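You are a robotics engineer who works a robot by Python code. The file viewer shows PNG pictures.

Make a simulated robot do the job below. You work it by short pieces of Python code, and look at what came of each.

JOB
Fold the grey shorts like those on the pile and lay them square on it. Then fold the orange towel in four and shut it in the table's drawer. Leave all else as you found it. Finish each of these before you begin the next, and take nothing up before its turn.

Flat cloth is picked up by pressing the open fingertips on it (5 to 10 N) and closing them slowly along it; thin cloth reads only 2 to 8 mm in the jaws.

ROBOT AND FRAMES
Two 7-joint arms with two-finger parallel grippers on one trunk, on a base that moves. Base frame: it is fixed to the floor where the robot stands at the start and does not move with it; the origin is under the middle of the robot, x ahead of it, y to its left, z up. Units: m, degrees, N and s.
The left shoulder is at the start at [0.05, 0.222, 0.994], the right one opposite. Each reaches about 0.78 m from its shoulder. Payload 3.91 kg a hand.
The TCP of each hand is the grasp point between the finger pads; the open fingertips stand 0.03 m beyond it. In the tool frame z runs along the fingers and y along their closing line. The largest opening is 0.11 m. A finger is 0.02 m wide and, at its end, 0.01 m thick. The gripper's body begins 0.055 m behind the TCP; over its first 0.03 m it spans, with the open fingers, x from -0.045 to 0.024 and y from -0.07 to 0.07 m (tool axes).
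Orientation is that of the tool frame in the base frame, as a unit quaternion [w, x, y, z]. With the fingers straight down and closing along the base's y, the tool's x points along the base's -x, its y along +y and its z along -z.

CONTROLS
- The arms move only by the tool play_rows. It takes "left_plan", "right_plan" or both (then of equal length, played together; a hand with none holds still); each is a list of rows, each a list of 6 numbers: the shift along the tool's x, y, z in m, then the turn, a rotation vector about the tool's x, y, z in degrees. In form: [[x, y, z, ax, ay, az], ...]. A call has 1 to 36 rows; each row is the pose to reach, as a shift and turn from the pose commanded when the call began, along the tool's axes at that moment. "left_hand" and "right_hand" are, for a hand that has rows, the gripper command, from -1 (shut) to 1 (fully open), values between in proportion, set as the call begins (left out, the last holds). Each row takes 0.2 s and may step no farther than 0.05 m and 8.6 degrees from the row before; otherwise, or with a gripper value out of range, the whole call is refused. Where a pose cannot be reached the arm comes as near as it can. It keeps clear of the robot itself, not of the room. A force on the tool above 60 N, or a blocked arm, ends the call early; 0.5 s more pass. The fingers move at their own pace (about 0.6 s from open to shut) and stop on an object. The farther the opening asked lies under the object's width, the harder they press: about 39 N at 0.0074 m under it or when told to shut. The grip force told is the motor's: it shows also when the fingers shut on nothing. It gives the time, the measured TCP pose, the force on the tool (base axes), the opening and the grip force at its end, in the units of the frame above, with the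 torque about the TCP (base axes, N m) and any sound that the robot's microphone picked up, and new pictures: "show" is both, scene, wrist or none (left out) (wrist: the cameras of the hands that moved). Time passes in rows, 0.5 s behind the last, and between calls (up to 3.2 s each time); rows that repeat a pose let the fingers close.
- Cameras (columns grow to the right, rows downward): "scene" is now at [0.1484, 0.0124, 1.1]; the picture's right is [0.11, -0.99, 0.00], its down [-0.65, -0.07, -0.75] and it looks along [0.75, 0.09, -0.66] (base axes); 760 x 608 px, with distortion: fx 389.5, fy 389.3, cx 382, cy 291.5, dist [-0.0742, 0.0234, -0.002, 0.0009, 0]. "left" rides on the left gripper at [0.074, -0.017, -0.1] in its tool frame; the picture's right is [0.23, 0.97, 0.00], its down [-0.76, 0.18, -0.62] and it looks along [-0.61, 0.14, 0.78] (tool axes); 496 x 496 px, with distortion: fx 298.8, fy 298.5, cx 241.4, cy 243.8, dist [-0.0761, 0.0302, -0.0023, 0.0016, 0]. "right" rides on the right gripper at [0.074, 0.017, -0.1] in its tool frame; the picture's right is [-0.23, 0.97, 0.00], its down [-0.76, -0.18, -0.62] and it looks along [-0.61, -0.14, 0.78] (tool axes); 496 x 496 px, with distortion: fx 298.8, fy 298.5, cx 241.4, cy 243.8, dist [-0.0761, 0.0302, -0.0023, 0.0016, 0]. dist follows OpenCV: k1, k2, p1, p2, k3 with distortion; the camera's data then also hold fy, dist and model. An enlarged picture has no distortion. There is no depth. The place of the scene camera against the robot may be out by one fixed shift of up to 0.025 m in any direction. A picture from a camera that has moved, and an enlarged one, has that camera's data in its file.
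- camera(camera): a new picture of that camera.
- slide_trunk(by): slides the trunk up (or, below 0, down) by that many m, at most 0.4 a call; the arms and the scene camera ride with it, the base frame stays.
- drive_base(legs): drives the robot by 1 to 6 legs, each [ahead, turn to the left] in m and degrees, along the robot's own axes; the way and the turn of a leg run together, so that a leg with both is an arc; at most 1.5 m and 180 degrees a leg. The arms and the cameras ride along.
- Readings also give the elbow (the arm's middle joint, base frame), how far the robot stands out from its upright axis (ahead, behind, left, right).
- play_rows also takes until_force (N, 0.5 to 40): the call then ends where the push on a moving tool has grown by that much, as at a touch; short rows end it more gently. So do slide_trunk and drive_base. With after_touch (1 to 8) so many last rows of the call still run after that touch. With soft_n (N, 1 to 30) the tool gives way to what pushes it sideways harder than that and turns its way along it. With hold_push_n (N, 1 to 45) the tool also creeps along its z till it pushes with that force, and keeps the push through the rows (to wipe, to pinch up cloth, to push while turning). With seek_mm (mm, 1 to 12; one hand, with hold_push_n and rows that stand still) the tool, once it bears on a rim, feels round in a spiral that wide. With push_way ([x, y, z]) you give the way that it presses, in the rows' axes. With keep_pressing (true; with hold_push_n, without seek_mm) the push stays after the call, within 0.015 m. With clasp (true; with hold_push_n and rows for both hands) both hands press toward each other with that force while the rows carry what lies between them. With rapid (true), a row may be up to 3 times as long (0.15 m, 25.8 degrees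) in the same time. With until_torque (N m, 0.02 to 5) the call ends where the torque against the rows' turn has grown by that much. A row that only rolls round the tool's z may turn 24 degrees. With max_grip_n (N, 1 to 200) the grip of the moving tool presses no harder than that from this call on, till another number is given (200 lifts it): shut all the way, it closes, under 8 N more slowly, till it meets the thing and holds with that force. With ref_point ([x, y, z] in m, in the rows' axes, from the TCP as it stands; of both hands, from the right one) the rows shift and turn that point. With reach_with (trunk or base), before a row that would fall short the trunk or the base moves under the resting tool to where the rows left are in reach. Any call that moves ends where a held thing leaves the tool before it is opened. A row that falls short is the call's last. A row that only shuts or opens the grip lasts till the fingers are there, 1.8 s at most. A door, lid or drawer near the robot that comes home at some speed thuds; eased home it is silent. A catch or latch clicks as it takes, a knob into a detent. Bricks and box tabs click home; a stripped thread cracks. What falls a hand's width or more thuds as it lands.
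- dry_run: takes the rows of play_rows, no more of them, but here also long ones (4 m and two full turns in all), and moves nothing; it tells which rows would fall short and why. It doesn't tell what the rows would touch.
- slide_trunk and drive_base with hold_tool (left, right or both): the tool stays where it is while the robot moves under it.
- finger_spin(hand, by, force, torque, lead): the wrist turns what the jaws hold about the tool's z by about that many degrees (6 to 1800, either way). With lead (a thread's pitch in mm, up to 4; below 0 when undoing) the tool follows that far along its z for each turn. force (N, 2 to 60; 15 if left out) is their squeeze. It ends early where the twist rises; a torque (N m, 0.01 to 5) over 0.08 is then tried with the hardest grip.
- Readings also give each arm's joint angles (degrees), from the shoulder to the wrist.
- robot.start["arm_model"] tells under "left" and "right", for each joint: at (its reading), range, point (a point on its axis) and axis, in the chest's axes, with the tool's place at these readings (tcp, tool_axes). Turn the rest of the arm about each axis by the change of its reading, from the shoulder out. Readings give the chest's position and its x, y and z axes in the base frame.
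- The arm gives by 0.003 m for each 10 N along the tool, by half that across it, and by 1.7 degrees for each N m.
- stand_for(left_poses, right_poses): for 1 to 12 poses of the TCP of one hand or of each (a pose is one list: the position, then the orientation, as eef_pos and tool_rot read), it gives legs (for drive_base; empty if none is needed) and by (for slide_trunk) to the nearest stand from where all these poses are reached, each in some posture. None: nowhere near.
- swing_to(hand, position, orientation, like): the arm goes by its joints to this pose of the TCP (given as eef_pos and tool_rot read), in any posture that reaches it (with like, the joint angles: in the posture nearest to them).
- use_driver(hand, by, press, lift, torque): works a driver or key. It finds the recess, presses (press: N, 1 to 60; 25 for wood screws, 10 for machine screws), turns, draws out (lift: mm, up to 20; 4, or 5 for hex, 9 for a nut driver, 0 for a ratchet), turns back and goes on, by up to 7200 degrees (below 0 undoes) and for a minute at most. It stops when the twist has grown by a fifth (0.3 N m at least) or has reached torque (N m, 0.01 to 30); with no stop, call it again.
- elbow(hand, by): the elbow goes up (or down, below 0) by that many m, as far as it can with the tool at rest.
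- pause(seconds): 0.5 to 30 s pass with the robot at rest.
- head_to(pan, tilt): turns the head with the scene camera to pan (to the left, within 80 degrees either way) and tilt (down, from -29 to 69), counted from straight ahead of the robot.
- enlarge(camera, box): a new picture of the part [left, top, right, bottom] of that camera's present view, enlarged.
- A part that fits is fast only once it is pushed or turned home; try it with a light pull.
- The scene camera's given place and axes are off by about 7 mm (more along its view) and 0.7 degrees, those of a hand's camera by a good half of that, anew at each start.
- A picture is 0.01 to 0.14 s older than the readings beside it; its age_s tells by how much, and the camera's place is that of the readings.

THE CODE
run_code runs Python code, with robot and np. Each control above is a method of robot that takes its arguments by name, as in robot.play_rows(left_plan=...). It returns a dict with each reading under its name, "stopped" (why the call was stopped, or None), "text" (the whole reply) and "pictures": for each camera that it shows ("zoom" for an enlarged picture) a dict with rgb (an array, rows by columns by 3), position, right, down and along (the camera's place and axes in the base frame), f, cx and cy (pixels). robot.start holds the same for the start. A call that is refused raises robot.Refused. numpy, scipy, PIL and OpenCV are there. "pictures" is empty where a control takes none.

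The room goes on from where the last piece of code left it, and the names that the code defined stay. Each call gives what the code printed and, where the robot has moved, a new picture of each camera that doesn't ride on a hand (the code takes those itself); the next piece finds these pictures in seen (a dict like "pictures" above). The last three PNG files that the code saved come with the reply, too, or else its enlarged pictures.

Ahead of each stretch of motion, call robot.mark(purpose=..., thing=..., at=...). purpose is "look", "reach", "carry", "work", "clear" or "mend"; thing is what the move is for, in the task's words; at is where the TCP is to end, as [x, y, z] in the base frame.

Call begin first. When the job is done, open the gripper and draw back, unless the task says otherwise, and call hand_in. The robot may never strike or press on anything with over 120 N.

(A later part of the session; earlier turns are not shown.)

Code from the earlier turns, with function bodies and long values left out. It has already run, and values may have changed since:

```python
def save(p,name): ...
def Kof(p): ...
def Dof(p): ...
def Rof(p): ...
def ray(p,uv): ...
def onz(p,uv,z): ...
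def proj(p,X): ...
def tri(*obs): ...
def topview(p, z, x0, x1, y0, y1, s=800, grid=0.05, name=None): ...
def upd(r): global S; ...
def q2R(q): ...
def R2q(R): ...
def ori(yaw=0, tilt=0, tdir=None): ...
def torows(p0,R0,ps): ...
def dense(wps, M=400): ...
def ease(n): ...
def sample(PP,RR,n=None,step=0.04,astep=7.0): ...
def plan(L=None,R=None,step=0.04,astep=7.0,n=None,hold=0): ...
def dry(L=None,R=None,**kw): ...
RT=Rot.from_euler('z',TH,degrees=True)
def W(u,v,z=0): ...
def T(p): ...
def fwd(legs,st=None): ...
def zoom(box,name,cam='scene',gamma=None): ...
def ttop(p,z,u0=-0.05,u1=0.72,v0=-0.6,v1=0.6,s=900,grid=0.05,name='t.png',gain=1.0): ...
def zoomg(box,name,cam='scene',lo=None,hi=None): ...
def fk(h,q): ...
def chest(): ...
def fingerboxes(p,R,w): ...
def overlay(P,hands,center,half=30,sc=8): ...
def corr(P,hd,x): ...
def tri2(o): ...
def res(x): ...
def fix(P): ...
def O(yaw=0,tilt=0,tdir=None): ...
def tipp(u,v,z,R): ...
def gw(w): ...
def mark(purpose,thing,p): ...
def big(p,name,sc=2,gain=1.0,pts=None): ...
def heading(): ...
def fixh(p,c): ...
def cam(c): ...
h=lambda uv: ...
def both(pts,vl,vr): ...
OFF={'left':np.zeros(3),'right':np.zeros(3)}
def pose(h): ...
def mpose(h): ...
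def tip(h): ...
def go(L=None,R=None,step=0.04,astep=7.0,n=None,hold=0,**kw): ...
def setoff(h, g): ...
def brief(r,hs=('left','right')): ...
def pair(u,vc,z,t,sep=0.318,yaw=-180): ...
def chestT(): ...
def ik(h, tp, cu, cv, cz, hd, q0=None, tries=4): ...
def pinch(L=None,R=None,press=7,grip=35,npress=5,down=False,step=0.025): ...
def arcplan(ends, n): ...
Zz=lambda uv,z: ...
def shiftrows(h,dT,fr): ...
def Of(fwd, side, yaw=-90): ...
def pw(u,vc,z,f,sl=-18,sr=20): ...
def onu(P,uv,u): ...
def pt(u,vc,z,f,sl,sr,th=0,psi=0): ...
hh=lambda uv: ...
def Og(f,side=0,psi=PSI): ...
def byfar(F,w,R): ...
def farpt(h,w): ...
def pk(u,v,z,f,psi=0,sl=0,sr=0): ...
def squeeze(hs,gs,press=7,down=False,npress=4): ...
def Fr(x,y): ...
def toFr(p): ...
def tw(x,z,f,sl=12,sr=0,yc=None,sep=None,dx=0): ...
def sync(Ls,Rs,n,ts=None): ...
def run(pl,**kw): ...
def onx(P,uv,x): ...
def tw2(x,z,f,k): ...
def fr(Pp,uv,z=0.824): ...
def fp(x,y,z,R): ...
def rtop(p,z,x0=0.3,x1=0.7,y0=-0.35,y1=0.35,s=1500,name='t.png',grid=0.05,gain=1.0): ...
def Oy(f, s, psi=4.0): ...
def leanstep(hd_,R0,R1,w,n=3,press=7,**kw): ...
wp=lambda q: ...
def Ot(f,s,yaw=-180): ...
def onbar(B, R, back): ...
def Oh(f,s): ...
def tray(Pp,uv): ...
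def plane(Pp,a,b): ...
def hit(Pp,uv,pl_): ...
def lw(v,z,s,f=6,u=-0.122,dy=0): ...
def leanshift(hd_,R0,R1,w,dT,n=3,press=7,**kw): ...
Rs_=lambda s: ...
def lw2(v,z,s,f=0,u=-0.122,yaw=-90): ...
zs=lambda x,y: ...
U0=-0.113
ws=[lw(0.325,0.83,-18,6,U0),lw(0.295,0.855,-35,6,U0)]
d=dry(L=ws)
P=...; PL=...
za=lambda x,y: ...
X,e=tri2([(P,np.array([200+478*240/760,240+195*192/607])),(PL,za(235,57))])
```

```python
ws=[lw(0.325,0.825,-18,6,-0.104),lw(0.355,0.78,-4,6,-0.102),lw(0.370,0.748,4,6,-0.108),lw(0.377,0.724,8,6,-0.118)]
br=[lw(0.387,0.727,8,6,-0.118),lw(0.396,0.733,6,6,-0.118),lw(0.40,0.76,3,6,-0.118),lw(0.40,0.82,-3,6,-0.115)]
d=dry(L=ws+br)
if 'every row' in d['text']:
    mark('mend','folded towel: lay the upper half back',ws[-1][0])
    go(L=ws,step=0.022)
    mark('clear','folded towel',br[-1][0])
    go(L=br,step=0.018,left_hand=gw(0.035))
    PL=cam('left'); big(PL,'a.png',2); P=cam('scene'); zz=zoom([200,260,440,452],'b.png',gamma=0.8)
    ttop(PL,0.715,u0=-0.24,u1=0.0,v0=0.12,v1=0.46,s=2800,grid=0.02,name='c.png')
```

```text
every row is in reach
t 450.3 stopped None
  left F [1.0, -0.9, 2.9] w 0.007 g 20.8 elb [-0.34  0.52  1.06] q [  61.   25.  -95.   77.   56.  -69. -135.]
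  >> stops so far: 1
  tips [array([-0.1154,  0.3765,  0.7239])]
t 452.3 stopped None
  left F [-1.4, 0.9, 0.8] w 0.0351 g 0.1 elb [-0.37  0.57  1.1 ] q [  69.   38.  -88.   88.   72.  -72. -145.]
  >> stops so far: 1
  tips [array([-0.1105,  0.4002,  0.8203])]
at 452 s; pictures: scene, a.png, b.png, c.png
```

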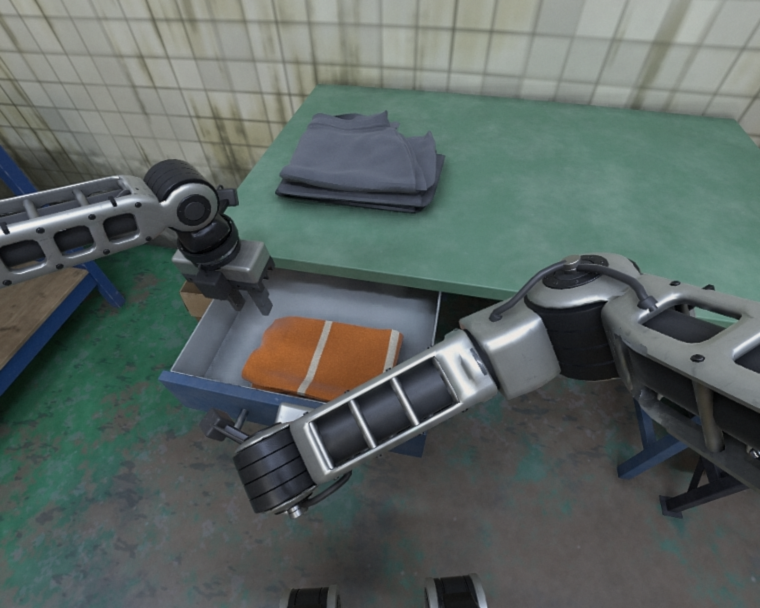

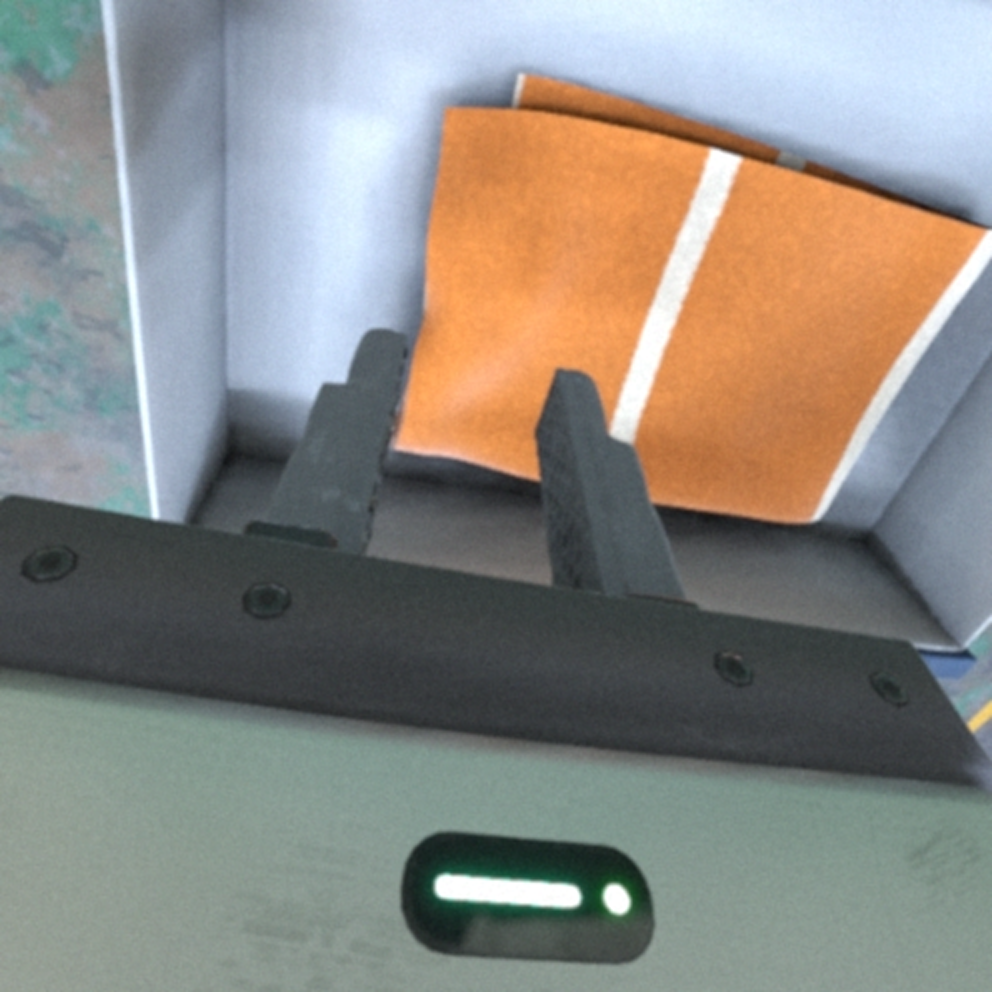

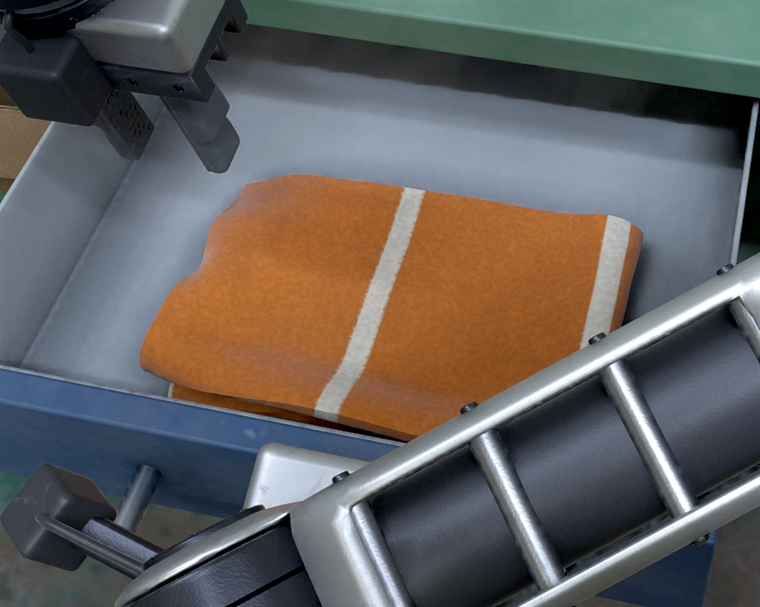

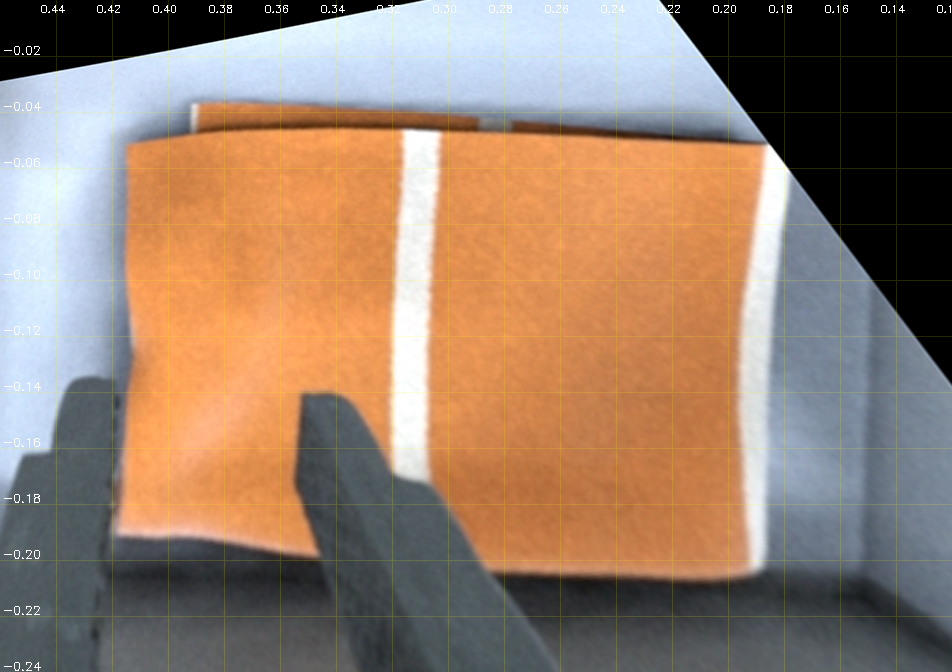

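```python
OFF['right']=np.array([0,0,-0.002])
t0=tip('right'); zt=RT.inv().apply(mpose('right')[1].apply([0,0,1])); b0=t0-0.014*zt
b1=np.array([-0.0258,0.2868,0.7287])-0.014*RT.inv().apply(Oh(45,10).apply([0,0,1])); print(b0,b1)
def rb(k,f,s): return onbar(b0+(b1-b0)*k,Oh(f,s),-0.014)
Lw=[tipp(-0.14,0.47,0.90,Ot(6,-6,-168)),tipp(-0.20,0.53,0.95,Ot(8,-6,-155)),tipp(-0.235,0.545,0.96,Ot(8,-5,-150))]
Rw=[rb(0.2,25,11.5),rb(0.55,36,11),rb(0.92,44,10)]
pl=sync(Lw,Rw,16); d=robot.dry_run(**pl); print(d['text'])
if 'every row' in d['text']:
    mark('work','drawer: push it shut',rb(1,45,10)[0])
    run(pl,left_hand=1)
    OFF['right']=Rw[-1][0]-mpose('right')[0]
    r=go(R=[rb(1.05,45,10)],n=5,until_force=12)
    PR=cam('right'); big(PR,'a.png',2,1.2)
```

```text
[-0.2802  0.2924  0.741 ] [-0.0356  0.2848  0.7384]
every row is in reach
t 456.0 stopped None
  left F [0.5, 0.1, -0.8] w 0.11 g 0.0 elb [-0.54  0.65  1.17] q [  74.   77.  -74.  112.   89.  -82. -130.]
  right F [-11.4, 1.6, -2.2] w 0.0121 g 25.0 elb [-0.2   0.01  1.05] q [  63.   -3. -117.   66. -159.   62.   30.]
  >> stops so far: 1
  tips [array([-0.2355,  0.5448,  0.9604]), array([-0.0532,  0.2881,  0.7311])]
t 458.2 stopped stopped in row 5 (right hand): the force on the tool changed by as much as was asked; the commanded pose now lies on the row's line, as far along as the tool got
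  right F [-6.0, -1.5, -1.0] w 0.0117 g 24.0 elb [-0.2   0.02  1.05] q [  63.   -4. -117.   61. -158.   59.   27.]
  >> heard: thud
  >> stops so far: 1
  >> stopped in row 5 (right hand): the force on the tool changed by as much as was asked; the commanded pose now lies on the row's line, as far along as the tool got
  tips [array([-0.0284,  0.2873,  0.731 ])]
at 458 s; pictures: scene, a.png
```

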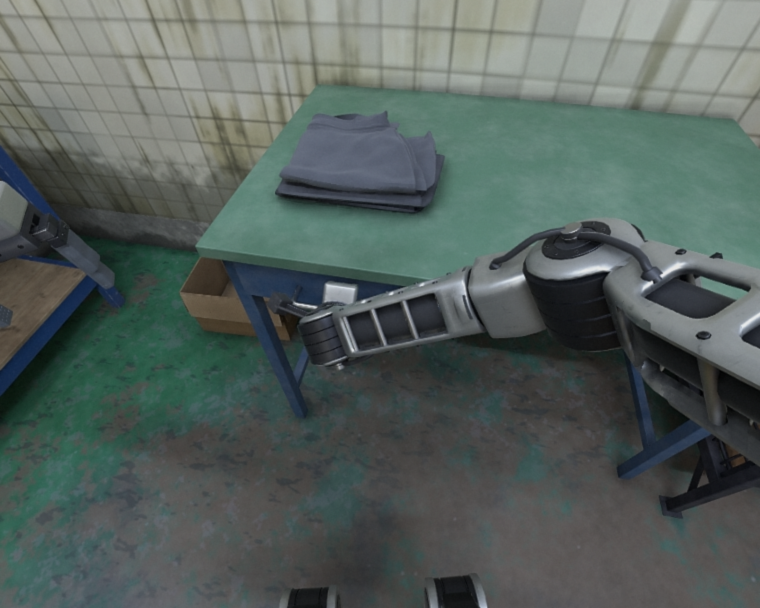

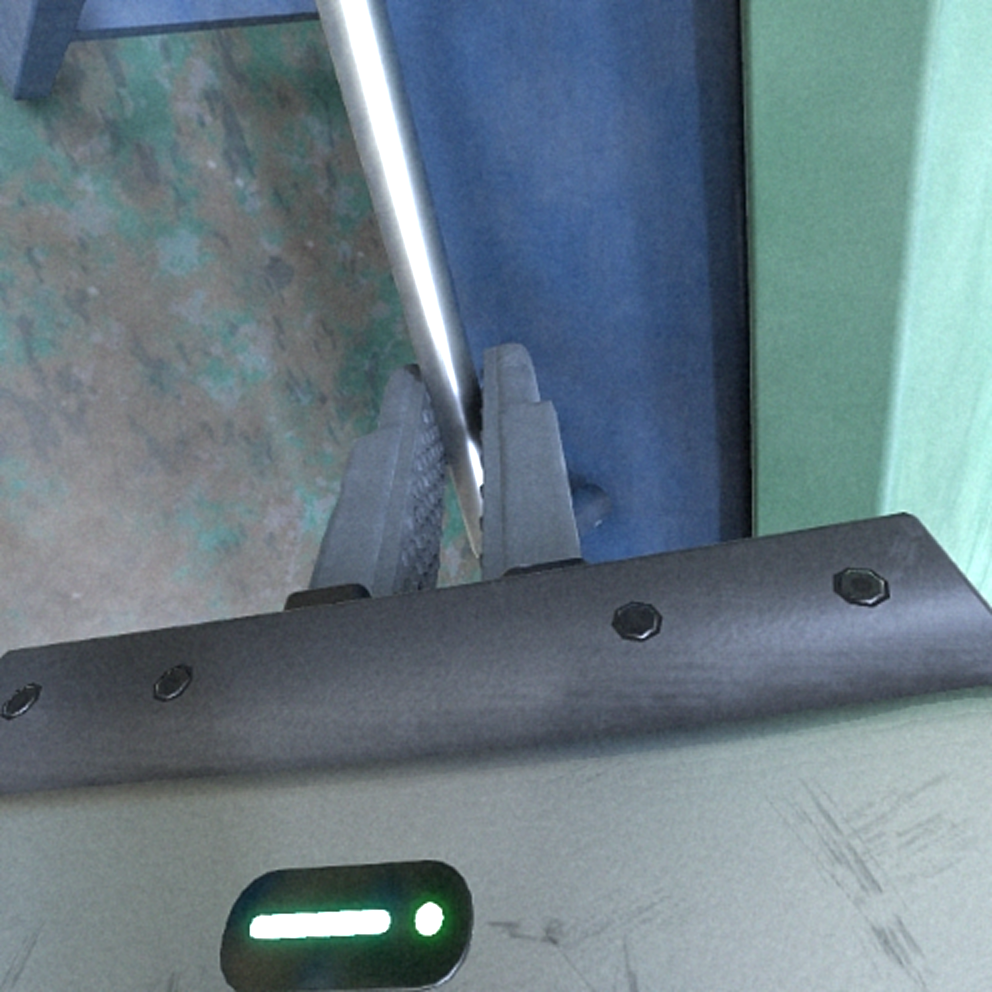

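```python
OFF['right']=np.zeros(3)
p_,R_=mpose('right'); zt=R_.apply([0,0,1])
back=(p_-0.06*zt,R_)
ws=[tipp(-0.15,0.19,0.84,Oh(35,8)),tipp(-0.17,0.0,0.92,Og(22,3,-8))]
d=dry(R=[back]+ws)
if 'every row' in d['text']:
    mark('clear','drawer handle',ws[-1][0])
    rows=[[0]*6,[0]*6,[0,0,-0.012,0,0,0],[0,0,-0.035,0,0,0],[0,0,-0.06,0,0,0]]
    run({'right_plan':rows},right_hand=gw(0.03),max_grip_n=200)
    go(R=ws,right_hand=1)
    P=cam('scene'); big(P,'a.png',1.5,1.2)
    zz=zoom([300,250,470,386],'b.png',gamma=0.7)
    zz=zoom([255,80,465,248],'c.png',gamma=0.8)
```

```text
right hand would fall short: row 11, 12 (row 11: joint 4 at its end (1 is at the shoulder); short by 0.009 m and 0.0 degrees; the last pose is in reach with the trunk moved by 0.05 m; with reach_with the robot looks for a place from which the rows are in reach)
at 458 s; pictures: scene
```

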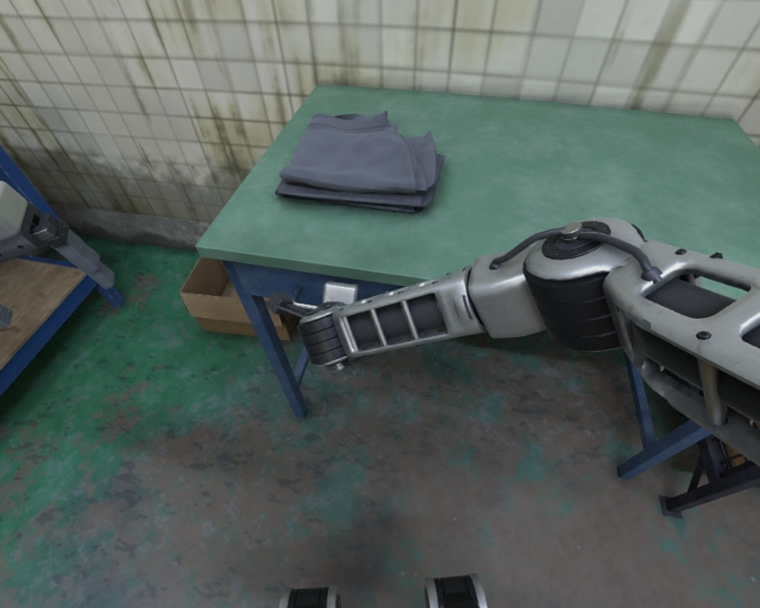

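```python
ws=[tipp(-0.13,0.19,0.84,Oh(32,8)),tipp(-0.13,0.02,0.90,Og(14,3,-8))]
d=dry(R=[back]+ws)
if 'every row' in d['text']:
    mark('clear','drawer handle',ws[-1][0])
    rows=[[0]*6,[0]*6,[0,0,-0.012,0,0,0],[0,0,-0.035,0,0,0],[0,0,-0.06,0,0,0]]
    run({'right_plan':rows},right_hand=gw(0.03),max_grip_n=200)
    go(R=ws,right_hand=1)
    P=cam('scene'); big(P,'a.png',1.5,1.2)
    zz=zoom([300,250,470,386],'b.png',gamma=0.7)
    zz=zoom([255,80,465,248],'c.png',gamma=0.8)
```

```text
every row is in reach
t 460.4 stopped None
  right F [-0.8, 1.6, -2.2] w 0.0296 g 0.0 elb [-0.19 -0.    1.07] q [  68.    1. -116.   80. -158.   71.   31.]
  >> stops so far: 1
  tips [array([-0.0697,  0.2783,  0.7734])]
t 462.8 stopped None
  right F [0.6, 0.9, -0.5] w 0.11 g 0.0 elb [-0.22 -0.27  1.19] q [  92.   58. -110.  129. -115.   70.   -8.]
  >> stops so far: 1
  tips [array([-0.13  ,  0.0206,  0.8993])]
at 463 s; pictures: scene, a.png, b.png, c.png
```

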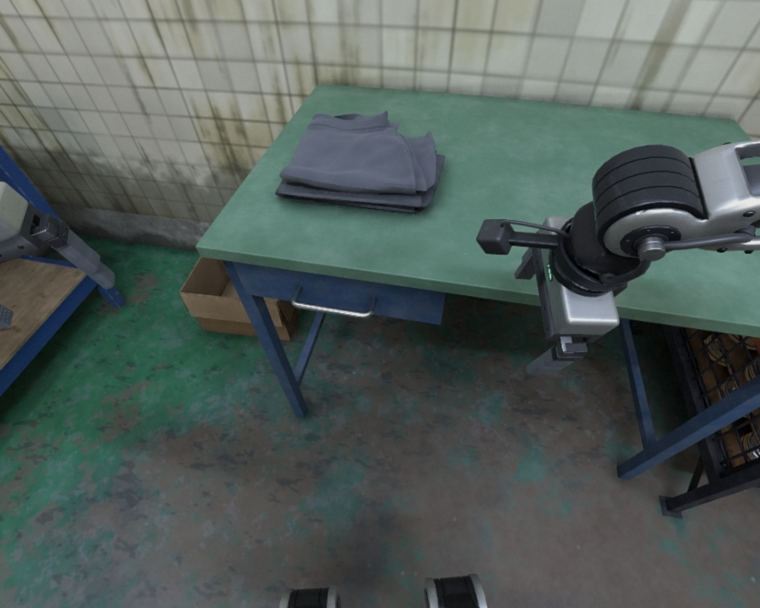

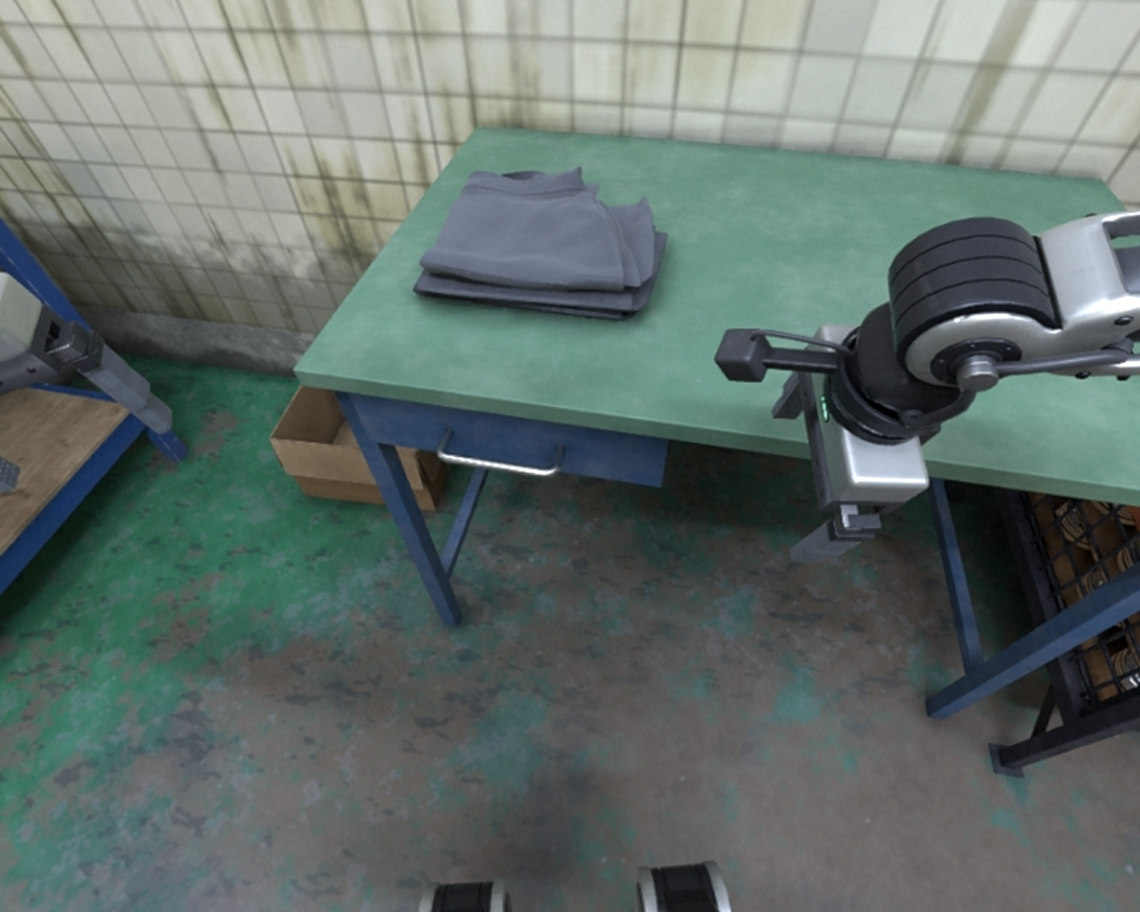

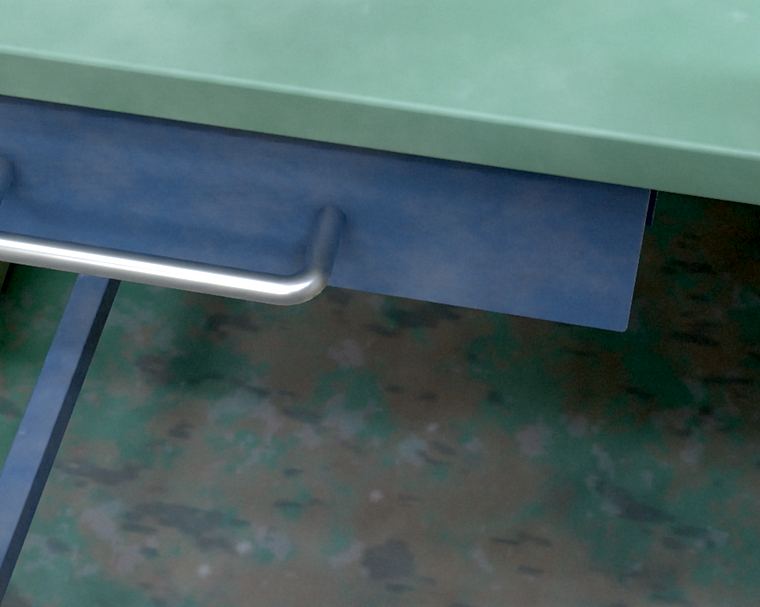

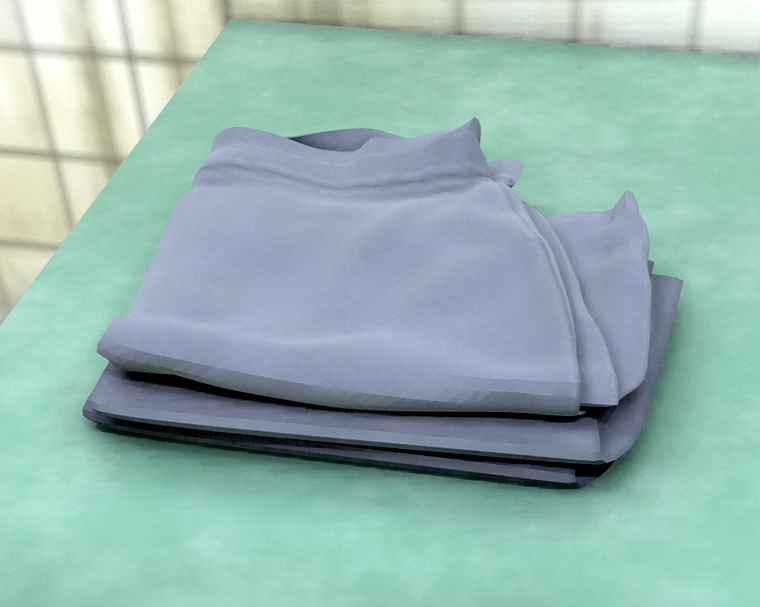

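Request:
hand_in()

```text
Handed in.
```

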